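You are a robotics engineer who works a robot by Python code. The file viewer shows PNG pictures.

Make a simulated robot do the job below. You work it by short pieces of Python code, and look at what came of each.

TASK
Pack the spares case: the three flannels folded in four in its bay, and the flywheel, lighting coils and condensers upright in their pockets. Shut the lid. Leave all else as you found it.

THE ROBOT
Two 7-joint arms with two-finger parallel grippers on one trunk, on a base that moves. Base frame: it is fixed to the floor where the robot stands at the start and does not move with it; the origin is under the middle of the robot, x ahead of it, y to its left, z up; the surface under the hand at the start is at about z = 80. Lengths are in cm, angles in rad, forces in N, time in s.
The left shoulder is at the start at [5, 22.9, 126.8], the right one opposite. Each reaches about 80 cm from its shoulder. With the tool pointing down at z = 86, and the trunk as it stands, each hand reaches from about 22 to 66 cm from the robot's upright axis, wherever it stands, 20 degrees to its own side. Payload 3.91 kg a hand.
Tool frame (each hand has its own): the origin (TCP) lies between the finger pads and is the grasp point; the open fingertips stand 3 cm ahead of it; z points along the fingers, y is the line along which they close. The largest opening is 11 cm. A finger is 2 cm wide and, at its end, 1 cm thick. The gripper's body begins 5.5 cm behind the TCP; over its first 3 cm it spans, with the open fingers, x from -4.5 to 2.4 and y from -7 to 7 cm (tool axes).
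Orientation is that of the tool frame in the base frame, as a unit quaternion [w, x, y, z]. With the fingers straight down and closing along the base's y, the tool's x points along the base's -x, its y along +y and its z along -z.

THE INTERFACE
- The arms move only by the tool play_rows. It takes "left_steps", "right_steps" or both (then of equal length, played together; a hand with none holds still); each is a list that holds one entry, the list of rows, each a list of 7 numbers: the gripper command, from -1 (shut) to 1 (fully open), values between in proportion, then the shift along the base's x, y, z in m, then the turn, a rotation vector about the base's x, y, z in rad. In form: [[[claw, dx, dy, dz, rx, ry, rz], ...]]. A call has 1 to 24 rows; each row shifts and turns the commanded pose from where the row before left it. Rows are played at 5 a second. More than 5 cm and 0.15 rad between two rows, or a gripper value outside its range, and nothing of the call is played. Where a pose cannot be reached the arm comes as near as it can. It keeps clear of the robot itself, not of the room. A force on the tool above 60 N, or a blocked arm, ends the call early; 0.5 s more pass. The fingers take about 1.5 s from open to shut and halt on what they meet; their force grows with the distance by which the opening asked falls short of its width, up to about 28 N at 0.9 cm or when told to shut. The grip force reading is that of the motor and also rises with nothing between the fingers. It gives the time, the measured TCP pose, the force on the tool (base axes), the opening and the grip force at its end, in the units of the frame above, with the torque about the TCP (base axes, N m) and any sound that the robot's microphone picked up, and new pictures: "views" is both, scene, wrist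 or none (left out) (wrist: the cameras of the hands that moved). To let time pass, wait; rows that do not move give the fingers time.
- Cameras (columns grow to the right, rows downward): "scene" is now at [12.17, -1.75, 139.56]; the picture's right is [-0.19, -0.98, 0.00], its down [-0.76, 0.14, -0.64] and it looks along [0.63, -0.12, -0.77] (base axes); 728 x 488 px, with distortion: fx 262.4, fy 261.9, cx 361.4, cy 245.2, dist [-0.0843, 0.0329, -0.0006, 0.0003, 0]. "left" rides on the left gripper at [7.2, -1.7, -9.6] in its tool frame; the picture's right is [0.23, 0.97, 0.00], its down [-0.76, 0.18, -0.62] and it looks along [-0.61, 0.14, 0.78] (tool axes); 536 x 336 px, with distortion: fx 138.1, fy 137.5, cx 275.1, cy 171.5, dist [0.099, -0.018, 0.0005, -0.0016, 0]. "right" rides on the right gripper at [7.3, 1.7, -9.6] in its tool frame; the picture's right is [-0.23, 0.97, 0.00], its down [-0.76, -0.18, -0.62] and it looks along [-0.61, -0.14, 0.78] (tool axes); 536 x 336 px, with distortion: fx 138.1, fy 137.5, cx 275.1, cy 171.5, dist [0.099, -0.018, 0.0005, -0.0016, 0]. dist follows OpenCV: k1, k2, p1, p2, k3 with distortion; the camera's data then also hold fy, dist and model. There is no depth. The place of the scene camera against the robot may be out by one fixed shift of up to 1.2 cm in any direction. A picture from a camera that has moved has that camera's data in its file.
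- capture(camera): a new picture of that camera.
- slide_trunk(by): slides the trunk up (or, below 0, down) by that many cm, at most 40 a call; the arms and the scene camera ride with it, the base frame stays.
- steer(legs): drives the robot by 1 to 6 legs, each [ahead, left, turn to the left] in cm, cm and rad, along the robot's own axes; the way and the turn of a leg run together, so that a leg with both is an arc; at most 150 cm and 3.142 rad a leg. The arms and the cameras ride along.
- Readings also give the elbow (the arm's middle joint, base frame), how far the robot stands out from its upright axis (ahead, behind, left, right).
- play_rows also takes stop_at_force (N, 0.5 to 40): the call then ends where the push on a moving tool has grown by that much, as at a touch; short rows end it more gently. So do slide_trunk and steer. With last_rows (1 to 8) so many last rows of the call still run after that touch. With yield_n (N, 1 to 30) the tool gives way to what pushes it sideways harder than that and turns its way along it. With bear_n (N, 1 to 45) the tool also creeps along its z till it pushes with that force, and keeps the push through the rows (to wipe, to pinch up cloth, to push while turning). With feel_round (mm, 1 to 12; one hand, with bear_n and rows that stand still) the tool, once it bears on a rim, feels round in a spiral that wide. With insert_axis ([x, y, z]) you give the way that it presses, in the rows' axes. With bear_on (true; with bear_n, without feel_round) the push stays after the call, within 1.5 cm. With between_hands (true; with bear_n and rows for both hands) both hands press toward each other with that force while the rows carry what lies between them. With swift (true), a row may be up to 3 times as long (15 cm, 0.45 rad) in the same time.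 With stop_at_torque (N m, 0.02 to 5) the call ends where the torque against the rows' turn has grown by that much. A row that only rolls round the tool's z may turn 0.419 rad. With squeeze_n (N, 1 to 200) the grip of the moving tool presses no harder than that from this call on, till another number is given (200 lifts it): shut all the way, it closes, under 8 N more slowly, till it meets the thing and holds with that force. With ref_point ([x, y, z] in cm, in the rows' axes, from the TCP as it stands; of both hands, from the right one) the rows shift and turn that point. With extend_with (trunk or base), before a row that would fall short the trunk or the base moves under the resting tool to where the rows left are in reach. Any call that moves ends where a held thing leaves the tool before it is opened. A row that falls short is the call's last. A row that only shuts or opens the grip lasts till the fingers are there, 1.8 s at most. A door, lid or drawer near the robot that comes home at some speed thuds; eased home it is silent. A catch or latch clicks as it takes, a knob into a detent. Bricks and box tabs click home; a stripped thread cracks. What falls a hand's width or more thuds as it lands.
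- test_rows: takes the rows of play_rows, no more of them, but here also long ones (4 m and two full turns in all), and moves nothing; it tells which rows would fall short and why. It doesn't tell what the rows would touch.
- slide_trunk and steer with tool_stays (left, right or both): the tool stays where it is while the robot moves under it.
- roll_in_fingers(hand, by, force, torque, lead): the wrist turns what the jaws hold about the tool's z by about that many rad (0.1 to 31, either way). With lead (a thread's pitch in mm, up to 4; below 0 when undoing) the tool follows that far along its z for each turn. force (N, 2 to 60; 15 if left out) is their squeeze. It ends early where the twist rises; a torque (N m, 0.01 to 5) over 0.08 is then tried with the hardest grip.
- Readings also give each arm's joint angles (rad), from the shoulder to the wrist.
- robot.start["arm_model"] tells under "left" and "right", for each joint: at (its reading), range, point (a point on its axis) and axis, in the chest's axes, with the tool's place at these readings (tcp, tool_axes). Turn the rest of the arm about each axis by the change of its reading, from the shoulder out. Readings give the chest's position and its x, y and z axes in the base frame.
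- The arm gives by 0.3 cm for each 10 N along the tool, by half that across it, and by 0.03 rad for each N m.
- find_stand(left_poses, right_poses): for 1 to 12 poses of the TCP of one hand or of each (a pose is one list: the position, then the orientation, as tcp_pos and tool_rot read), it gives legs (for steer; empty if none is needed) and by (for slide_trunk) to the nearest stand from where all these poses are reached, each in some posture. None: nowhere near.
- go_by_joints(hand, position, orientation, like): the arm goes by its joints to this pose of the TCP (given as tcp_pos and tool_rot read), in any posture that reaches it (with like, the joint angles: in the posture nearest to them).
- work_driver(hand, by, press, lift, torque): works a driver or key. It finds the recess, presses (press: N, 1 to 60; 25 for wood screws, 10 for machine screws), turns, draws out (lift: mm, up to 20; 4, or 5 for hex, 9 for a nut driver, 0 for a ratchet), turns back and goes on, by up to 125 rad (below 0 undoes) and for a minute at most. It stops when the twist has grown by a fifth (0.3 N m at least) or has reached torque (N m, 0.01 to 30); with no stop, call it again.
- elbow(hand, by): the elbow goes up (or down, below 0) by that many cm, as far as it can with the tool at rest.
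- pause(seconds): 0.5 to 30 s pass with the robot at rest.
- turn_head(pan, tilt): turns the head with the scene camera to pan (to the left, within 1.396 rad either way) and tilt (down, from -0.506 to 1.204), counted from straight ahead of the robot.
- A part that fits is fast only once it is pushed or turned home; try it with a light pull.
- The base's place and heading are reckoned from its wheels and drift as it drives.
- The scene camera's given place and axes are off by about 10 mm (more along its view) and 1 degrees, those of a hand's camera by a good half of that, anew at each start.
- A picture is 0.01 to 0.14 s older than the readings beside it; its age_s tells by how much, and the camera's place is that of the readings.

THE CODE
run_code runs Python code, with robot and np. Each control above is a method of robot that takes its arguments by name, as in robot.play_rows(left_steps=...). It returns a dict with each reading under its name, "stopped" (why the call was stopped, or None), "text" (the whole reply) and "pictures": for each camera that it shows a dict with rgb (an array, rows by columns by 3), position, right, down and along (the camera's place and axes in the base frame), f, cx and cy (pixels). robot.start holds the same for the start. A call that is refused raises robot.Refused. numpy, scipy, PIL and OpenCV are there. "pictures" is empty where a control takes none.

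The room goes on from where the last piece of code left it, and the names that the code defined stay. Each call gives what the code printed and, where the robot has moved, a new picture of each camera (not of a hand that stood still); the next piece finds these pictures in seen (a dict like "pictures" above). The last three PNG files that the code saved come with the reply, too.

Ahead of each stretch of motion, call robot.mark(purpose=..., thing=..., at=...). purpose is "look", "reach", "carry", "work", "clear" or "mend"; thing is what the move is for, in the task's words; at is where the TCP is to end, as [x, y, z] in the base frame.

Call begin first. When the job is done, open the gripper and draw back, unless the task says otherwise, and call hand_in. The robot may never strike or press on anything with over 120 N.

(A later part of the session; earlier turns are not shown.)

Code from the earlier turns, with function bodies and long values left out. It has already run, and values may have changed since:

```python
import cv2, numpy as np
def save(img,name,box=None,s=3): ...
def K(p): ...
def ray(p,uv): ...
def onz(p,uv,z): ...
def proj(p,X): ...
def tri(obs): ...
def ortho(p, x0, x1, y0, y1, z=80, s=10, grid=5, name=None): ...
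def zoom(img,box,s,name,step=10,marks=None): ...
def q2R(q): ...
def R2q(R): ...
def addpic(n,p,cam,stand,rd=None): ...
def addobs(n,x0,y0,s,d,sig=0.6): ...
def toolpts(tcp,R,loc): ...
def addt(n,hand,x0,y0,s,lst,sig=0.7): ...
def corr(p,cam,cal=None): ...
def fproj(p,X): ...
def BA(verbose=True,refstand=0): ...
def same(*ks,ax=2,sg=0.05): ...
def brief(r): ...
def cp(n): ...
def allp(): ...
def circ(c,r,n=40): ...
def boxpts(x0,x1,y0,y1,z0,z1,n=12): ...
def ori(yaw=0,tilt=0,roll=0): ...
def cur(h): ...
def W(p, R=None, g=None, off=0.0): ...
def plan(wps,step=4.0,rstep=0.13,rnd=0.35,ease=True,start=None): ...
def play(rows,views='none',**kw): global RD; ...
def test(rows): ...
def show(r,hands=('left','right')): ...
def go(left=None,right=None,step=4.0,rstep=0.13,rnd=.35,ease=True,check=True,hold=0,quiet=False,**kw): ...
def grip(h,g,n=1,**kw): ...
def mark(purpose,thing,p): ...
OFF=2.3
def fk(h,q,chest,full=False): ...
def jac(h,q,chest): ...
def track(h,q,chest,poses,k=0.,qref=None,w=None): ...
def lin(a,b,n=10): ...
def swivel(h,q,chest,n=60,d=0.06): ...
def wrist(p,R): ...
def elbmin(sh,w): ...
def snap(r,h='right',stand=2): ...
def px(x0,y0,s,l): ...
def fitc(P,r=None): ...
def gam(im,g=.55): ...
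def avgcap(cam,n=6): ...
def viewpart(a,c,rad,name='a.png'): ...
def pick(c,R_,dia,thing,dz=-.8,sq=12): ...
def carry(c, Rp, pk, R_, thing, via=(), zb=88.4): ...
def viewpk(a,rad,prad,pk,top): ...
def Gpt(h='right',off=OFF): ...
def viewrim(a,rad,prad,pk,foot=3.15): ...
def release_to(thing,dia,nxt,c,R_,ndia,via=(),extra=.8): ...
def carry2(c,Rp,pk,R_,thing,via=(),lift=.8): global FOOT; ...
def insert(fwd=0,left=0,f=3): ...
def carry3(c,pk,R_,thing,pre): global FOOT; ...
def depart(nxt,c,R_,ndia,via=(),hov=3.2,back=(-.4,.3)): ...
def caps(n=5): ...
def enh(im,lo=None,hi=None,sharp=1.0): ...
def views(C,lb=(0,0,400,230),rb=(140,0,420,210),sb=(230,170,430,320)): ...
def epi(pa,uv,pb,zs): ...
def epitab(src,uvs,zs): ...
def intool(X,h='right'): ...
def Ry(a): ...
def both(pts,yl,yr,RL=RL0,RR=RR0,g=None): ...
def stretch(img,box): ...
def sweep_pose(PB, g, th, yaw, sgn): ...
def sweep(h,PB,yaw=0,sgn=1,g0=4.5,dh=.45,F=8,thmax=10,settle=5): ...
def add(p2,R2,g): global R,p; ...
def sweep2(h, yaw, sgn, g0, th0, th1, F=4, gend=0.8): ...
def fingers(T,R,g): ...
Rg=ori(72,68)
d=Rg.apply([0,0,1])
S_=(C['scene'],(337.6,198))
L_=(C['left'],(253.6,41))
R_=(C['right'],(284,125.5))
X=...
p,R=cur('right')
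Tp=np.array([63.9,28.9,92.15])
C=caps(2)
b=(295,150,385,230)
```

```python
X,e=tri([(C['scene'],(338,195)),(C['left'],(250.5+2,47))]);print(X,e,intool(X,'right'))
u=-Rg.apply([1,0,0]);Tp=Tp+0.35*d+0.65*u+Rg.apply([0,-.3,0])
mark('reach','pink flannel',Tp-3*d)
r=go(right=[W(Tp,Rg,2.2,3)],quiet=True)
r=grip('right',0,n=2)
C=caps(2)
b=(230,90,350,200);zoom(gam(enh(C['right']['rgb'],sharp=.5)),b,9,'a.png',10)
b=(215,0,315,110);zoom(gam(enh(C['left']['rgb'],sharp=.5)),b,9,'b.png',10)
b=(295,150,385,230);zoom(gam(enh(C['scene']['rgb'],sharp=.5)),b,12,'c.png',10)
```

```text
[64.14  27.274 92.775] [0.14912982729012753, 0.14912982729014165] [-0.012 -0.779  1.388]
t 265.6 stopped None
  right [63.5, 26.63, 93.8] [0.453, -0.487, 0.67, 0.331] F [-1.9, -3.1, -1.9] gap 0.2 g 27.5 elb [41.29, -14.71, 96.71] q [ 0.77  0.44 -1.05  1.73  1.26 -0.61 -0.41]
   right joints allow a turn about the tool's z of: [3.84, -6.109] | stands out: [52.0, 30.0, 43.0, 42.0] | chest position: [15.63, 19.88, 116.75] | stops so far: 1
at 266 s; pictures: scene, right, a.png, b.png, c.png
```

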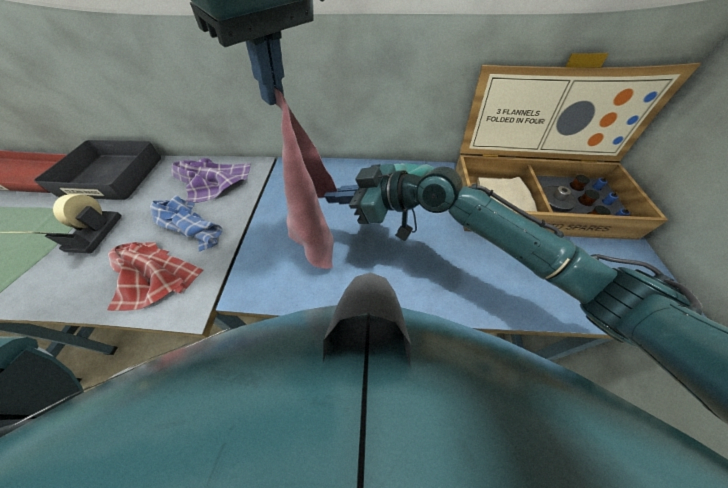

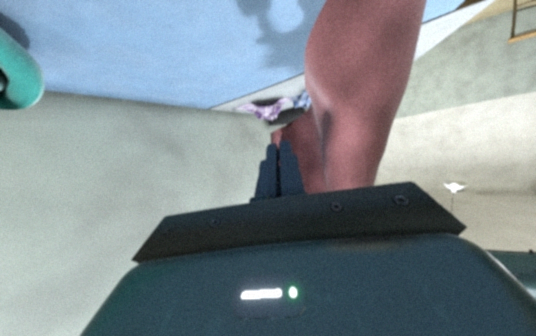

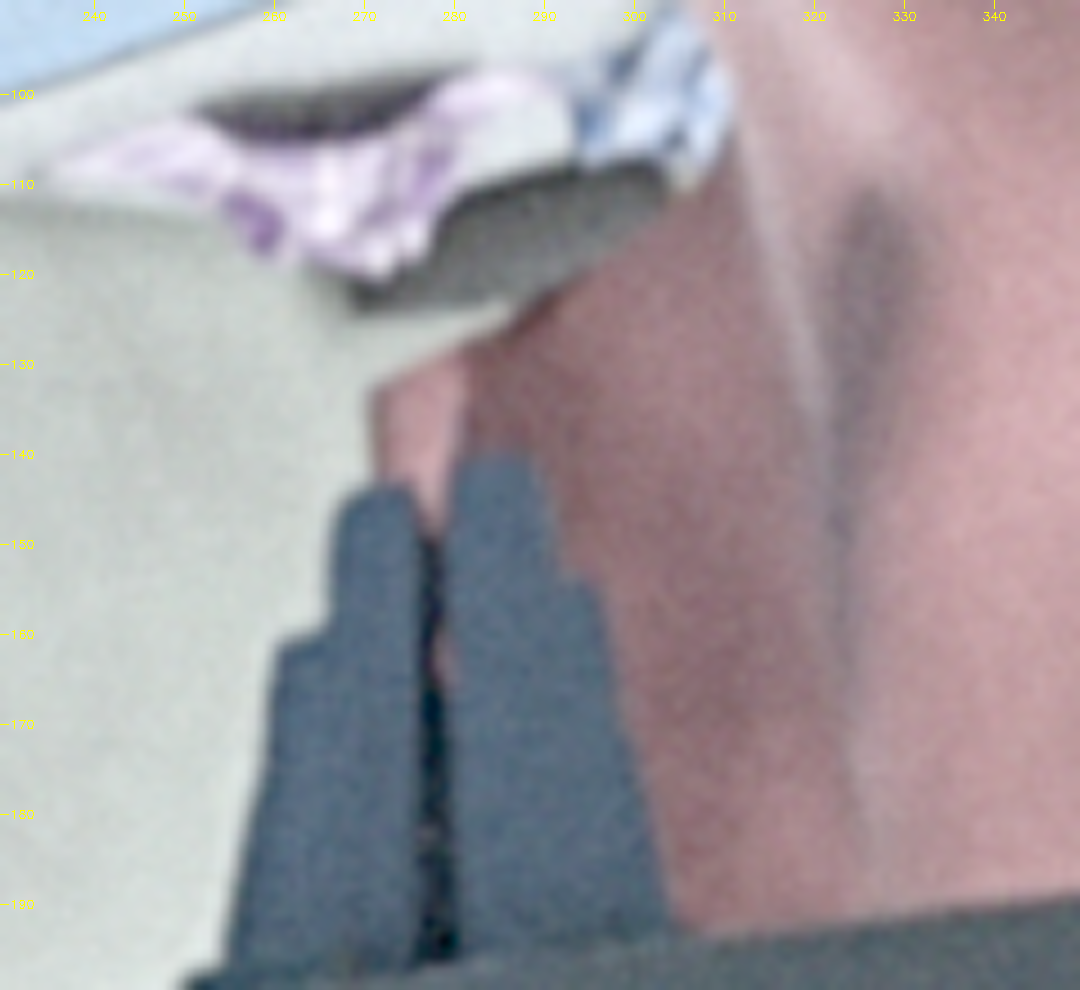

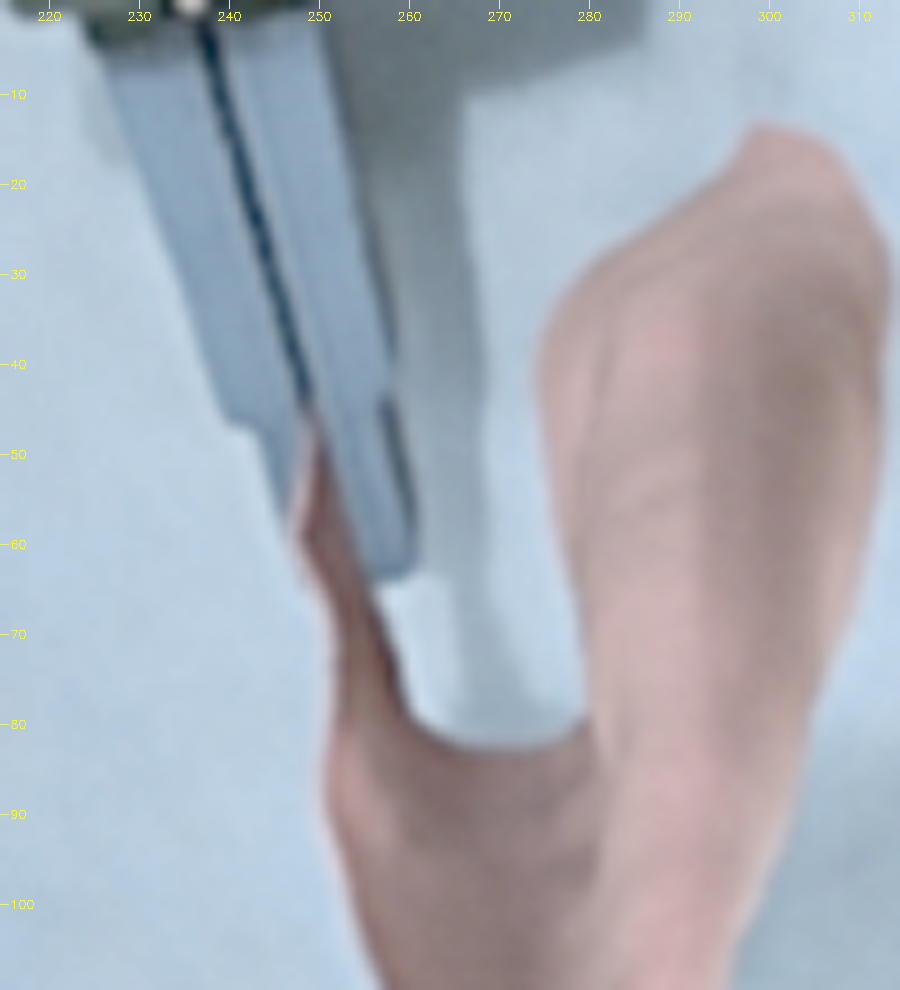

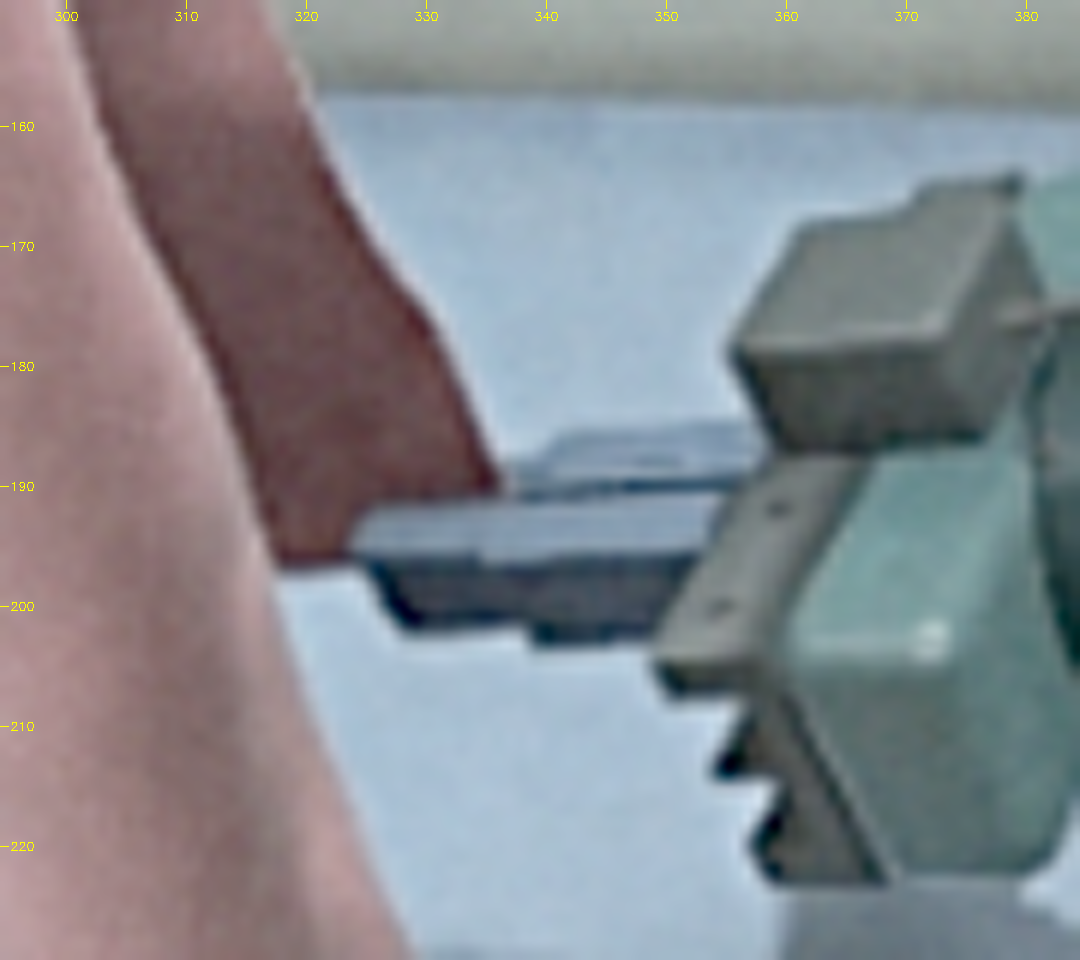

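```python
print(Gpt('left'),Gpt('right'),np.linalg.norm(Gpt('left')-Gpt('right')))
mark('work','pink flannel',(55,13.2,108.3))
r=go(left=[W((59.5,34.5,110),ori(70,10),None,OFF),W((55,35,106),ori(90,10),None,OFF)],right=[W((60.5,19.5,98),ori(81,36),None,OFF),W((55,13.2,106),ori(90,2),None,OFF)],step=2.0,rstep=.11,hold=5)
C=caps(2)
views(C,(100,0,460,210),(140,0,420,210),(220,60,480,330))
```

```text
[ 61.952  33.895 113.234] [64.154 28.663 92.947] 21.066618388955007
t 269.3 stopped None
  left [54.95, 34.57, 108.34] [-0.062, 0.706, -0.703, -0.06] F [0.1, 0.1, 0.9] gap 0.2 g 28.0 elb [44.1, 59.29, 128.7] q [ 2.06  0.62 -1.8   1.95 -1.24  1.66 -0.3 ]
  right [54.98, 13.14, 108.33] [-0.012, 0.708, -0.706, -0.01] F [0.2, -0.2, 0.0] gap 0.2 g 28.1 elb [48.91, -15.71, 119.09] q [ 1.63  0.48 -1.3   1.88  1.72 -1.81 -0.14]
   left joints allow a turn about the tool's z of: [2.793, -3.665] | right joints allow a turn about the tool's z of: [3.142, -2.793] | stands out: [45.0, 30.0, 46.0, 42.0] | chest position: [15.63, 19.88, 116.81] | stops so far: 1
at 270 s; pictures: scene, right, left, a.png, b.png, c.png
```

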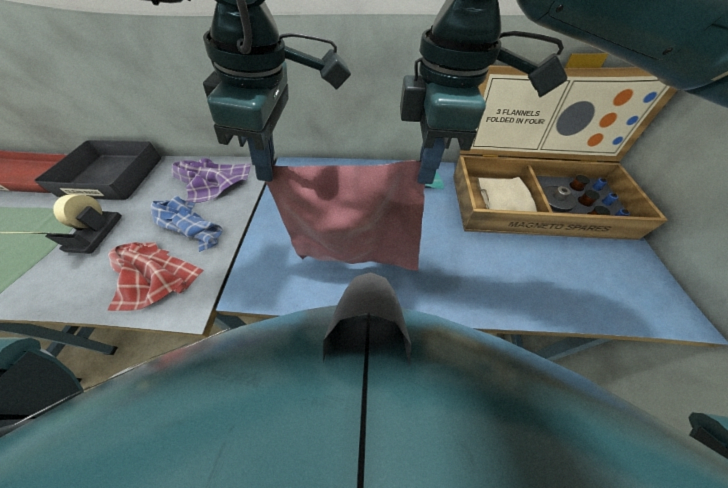

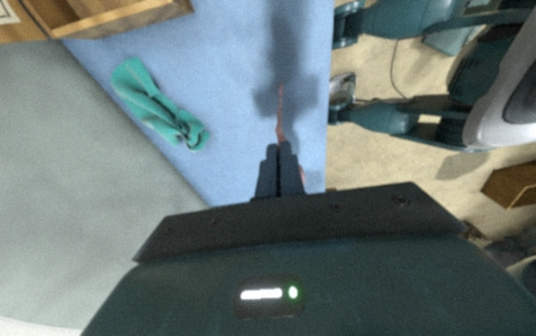

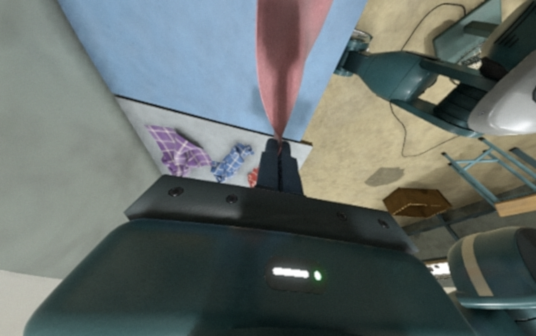

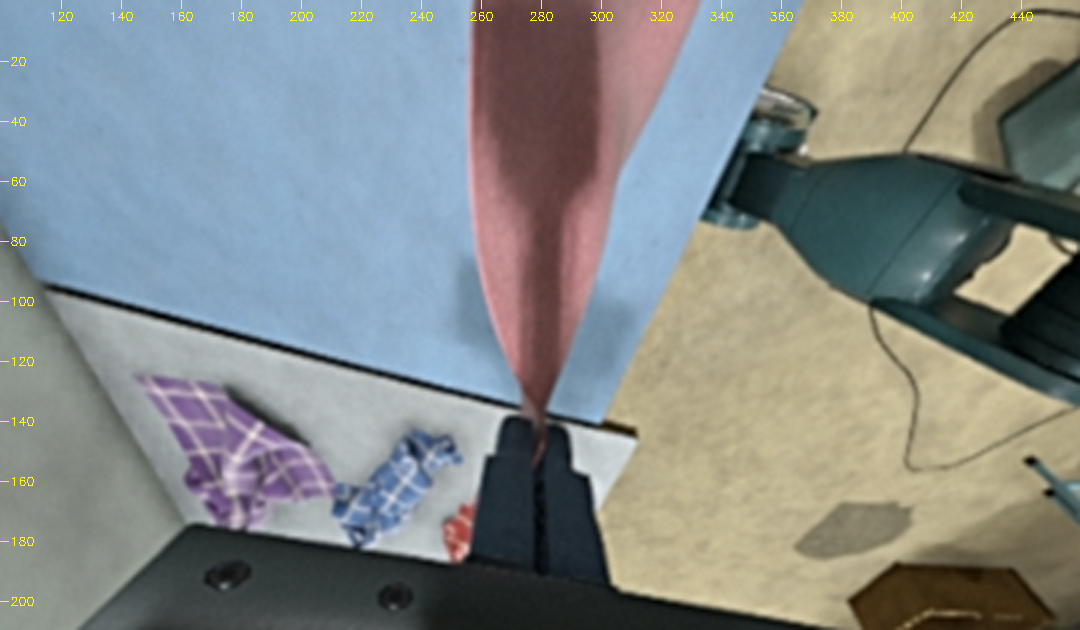

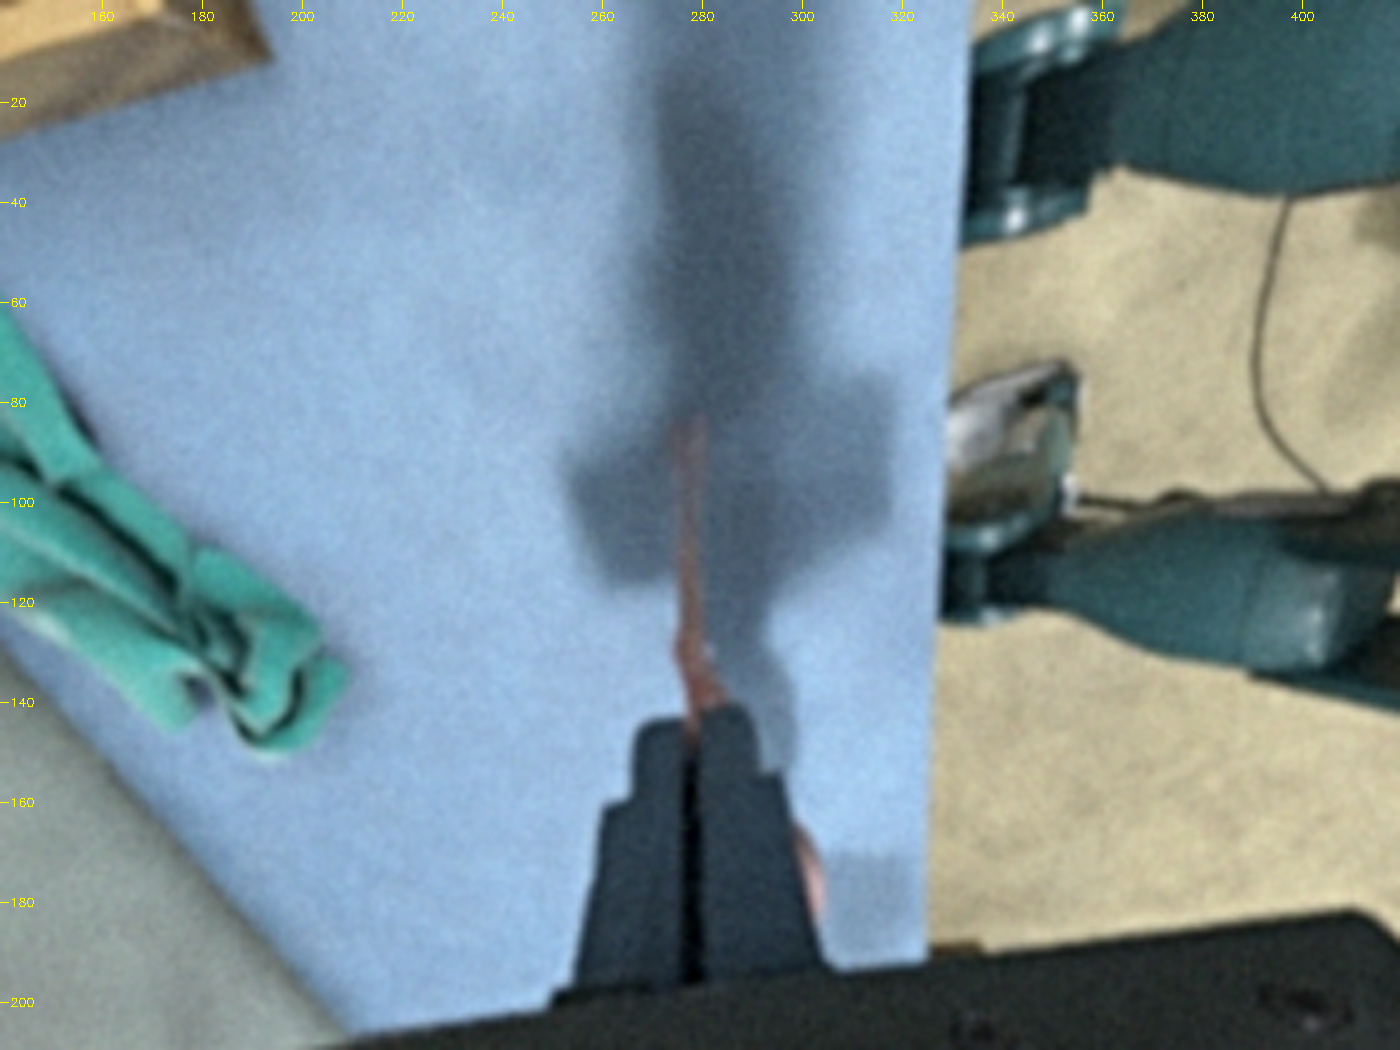

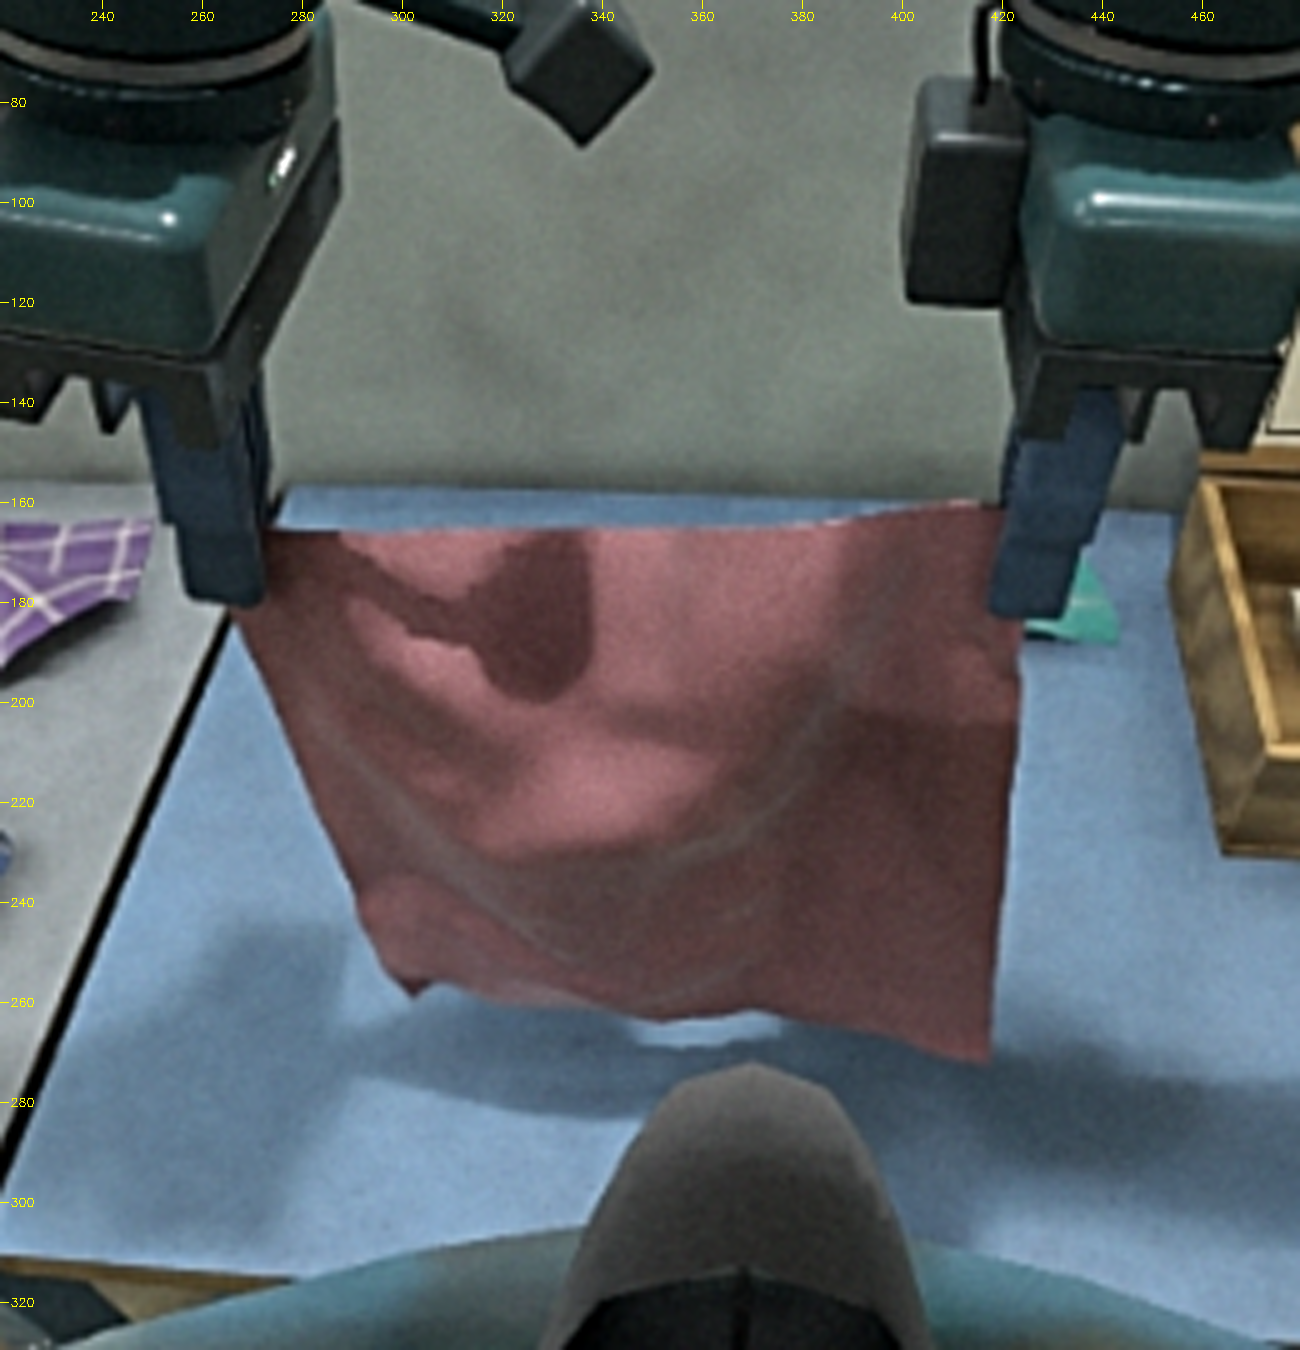

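```python
C=caps(2)
print('BR',tri([(C['scene'],(417.5,272)),(C['right'],(277,83))]))
for uv in [(257,10),(256.5,50),(260,90),(270,127)]:
    print(uv,[np.round(onz(C['left'],uv,z),1) for z in (105.5,106.5)])
for uv in [(300,165.5),(340,165.5),(380,164.5),(412,160)]:
    print(uv,[np.round(onz(C['scene'],uv,z),1) for z in (105.5,106.5,107.5)])
for z in (82,84,86):print('BL',onz(C['scene'],(302,259),z),fproj(C['left'],onz(C['scene'],(302,259),z)),onz(C['scene'],(352,264),z))
b=(270,205,430,290);zoom(gam(enh(C['scene']['rgb'],sharp=.5)),b,8,'a.png',10)
```

```text
BR (array([54.537, 10.816, 80.941]), [0.3942707130621033, 0.39427071306210476])
(257, 10) [array([ 58. ,  26.4, 105.5]), array([ 57.8,  26.4, 106.5])]
(256.5, 50) [array([ 57.8,  27.9, 105.5]), array([ 57.7,  27.7, 106.5])]
(260, 90) [array([ 57.3,  30. , 105.5]), array([ 57.3,  29.6, 106.5])]
(270, 127) [array([ 56.1,  32.7, 105.5]), array([ 56.1,  32.1, 106.5])]
(300, 165.5) [array([ 56.9,  30.7, 105.5]), array([ 55.7,  30.2, 106.5]), array([ 54.4,  29.7, 107.5])]
(340, 165.5) [array([ 57. ,  24.9, 105.5]), array([ 55.8,  24.7, 106.5]), array([ 54.5,  24.5, 107.5])]
(380, 164.5) [array([ 57.4,  19.3, 105.5]), array([ 56.1,  19.3, 106.5]), array([ 54.8,  19.4, 107.5])]
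(412, 160) [array([ 58.6,  14.7, 105.5]), array([ 57.3,  15. , 106.5]), array([ 55.9,  15.2, 107.5])]
BL [55.82  34.973 82.   ] [[277.394  75.431]] [55.052 24.213 82.   ]
BL [54.589 34.329 84.   ] [[283.784  76.557]] [53.854 24.027 84.   ]
BL [53.358 33.684 86.   ] [[290.952  77.784]] [52.655 23.841 86.   ]
at 270 s; pictures: a.png
```

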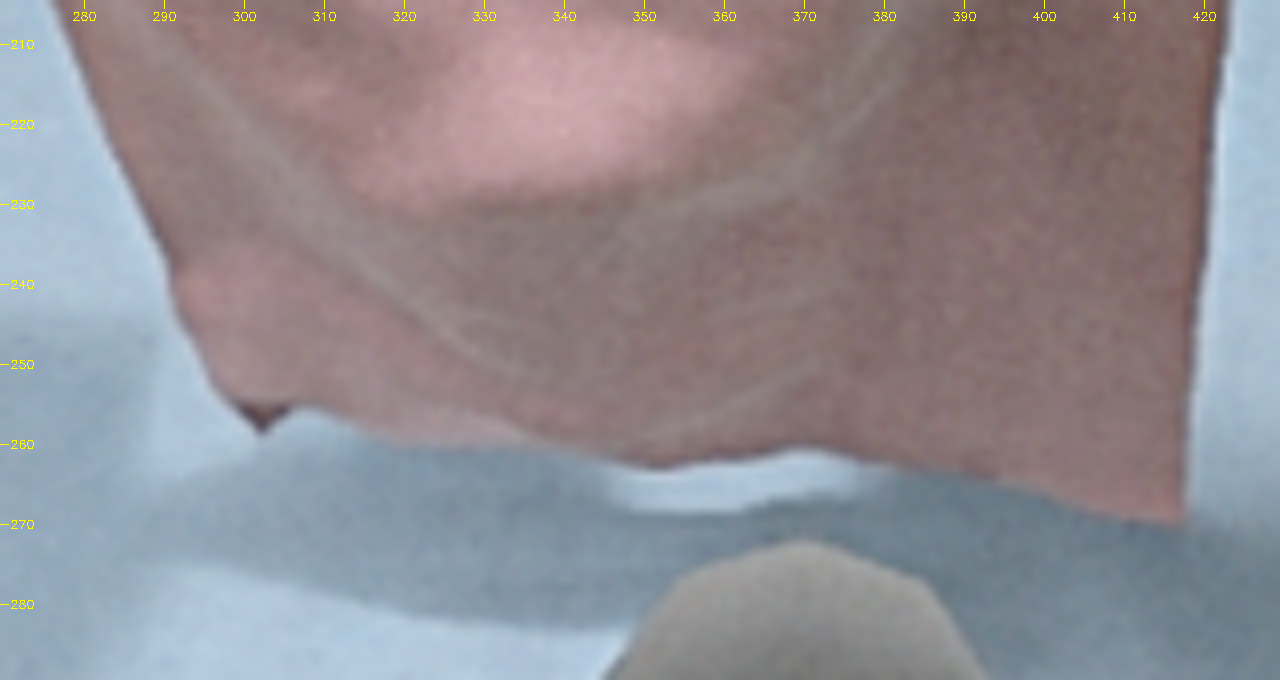

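```python
RL1,RR1=ori(90,10),ori(90,2);yl,yr=35.45,12.75
mark('work','pink flannel',(70,yr,93.1))
r=go(**both([(55.3,105.6,0),(58.3,103.5,0),(70,90.8,0)],yl,yr,RL1,RR1),step=[.35,1.5,1.6],hold=1)
C=caps(3)
views(C,(100,0,500,230),(100,0,500,230),(250,130,480,320))
```

```text
t 274.1 stopped None
  left [69.97, 35.05, 93.05] [0.066, -0.704, 0.705, 0.062] F [0.2, 0.2, 1.0] gap 0.2 g 28.3 elb [50.01, 52.79, 119.5] q [ 1.68  0.39 -1.93  1.32 -1.5   1.44 -0.66]
  right [70.01, 12.72, 93.09] [0.014, -0.707, 0.707, 0.012] F [0.0, -0.3, -0.2] gap 0.2 g 27.7 elb [50.4, -10.8, 112.9] q [ 1.44  0.32 -1.5   1.25  1.46 -1.52 -0.64]
   left joints allow a turn about the tool's z of: [2.269, -3.665] | right joints allow a turn about the tool's z of: [3.665, -2.269] | stands out: [60.0, 30.0, 40.0, 37.0] | chest position: [15.63, 19.9, 116.86] | stops so far: 1
at 274 s; pictures: scene, right, left, a.png, b.png, c.png
```

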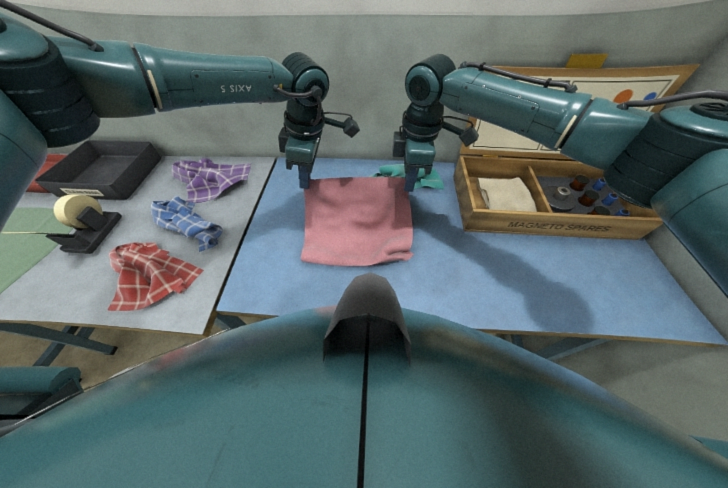

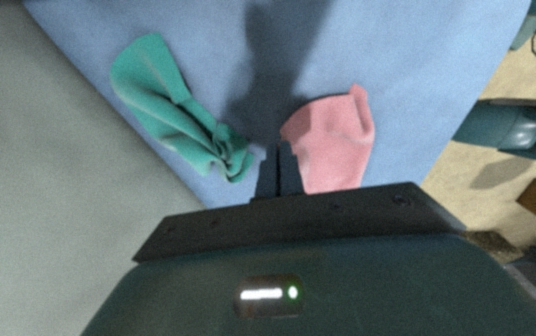

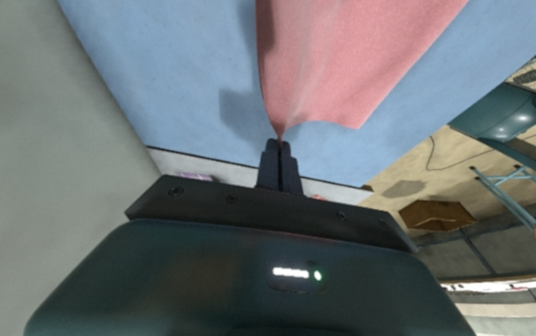

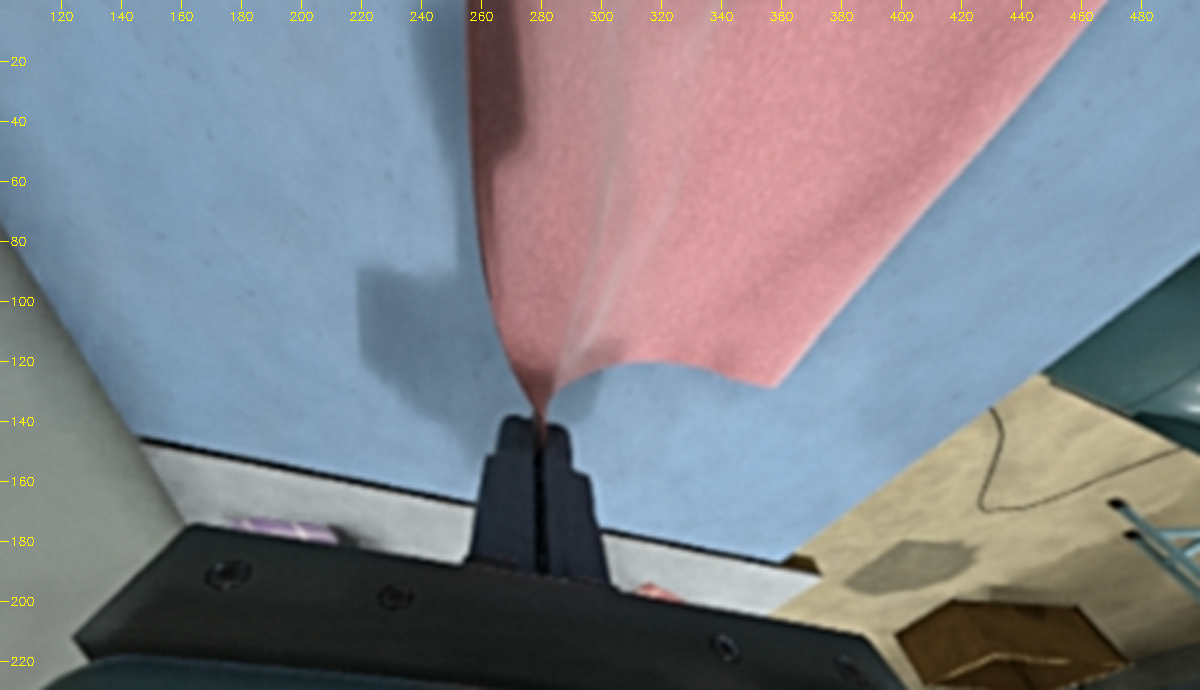

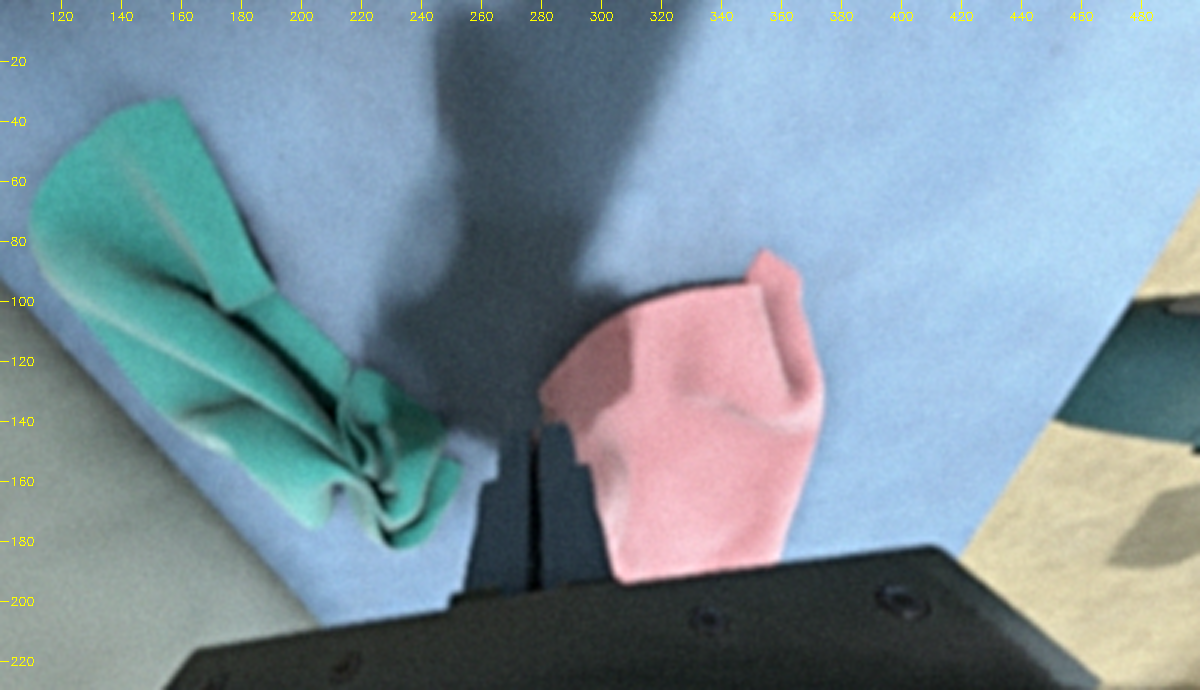

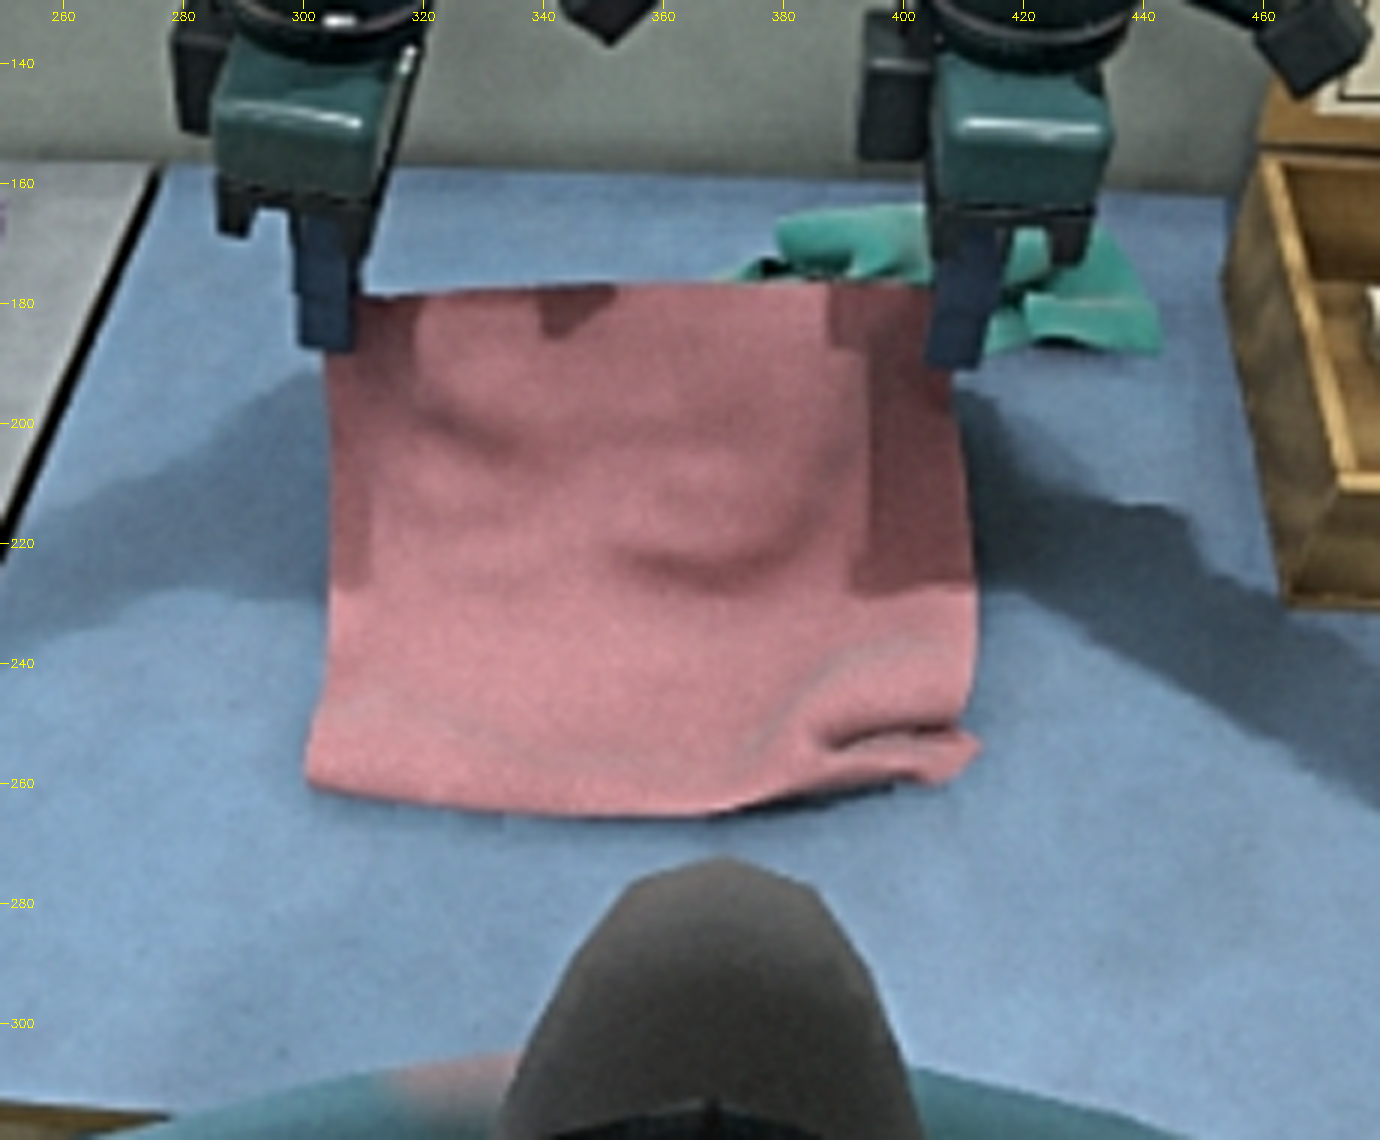

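```python
yl,yr=35.55,12.6
mark('mend','pink flannel',(73.3,yr,94.8))
r=go(**both([(73.3,92.6,0)],yl,yr,RL1,RR1),step=1.1,hold=2)
C=caps(3)
views(C,(100,0,500,230),(200,30,420,210),(280,150,450,290))
```

```text
t 275.8 stopped None
  left [73.25, 35.22, 94.88] [0.061, -0.703, 0.705, 0.062] F [0.3, 0.4, 0.8] gap 0.2 g 27.5 elb [50.59, 50.69, 119.51] q [ 1.68  0.32 -1.9   1.12 -1.47  1.48 -0.8 ]
  right [73.27, 12.46, 94.91] [0.012, -0.706, 0.708, 0.014] F [0.0, -0.5, 0.0] gap 0.2 g 28.0 elb [51.1, -8.41, 113.9] q [ 1.47  0.24 -1.48  1.04  1.48 -1.56 -0.77]
   left joints allow a turn about the tool's z of: [2.094, -3.84] | right joints allow a turn about the tool's z of: [3.84, -2.094] | stands out: [63.0, 30.0, 38.0, 35.0] | chest position: [15.64, 19.9, 116.86] | stops so far: 1
at 276 s; pictures: scene, right, left, a.png, b.png, c.png
```

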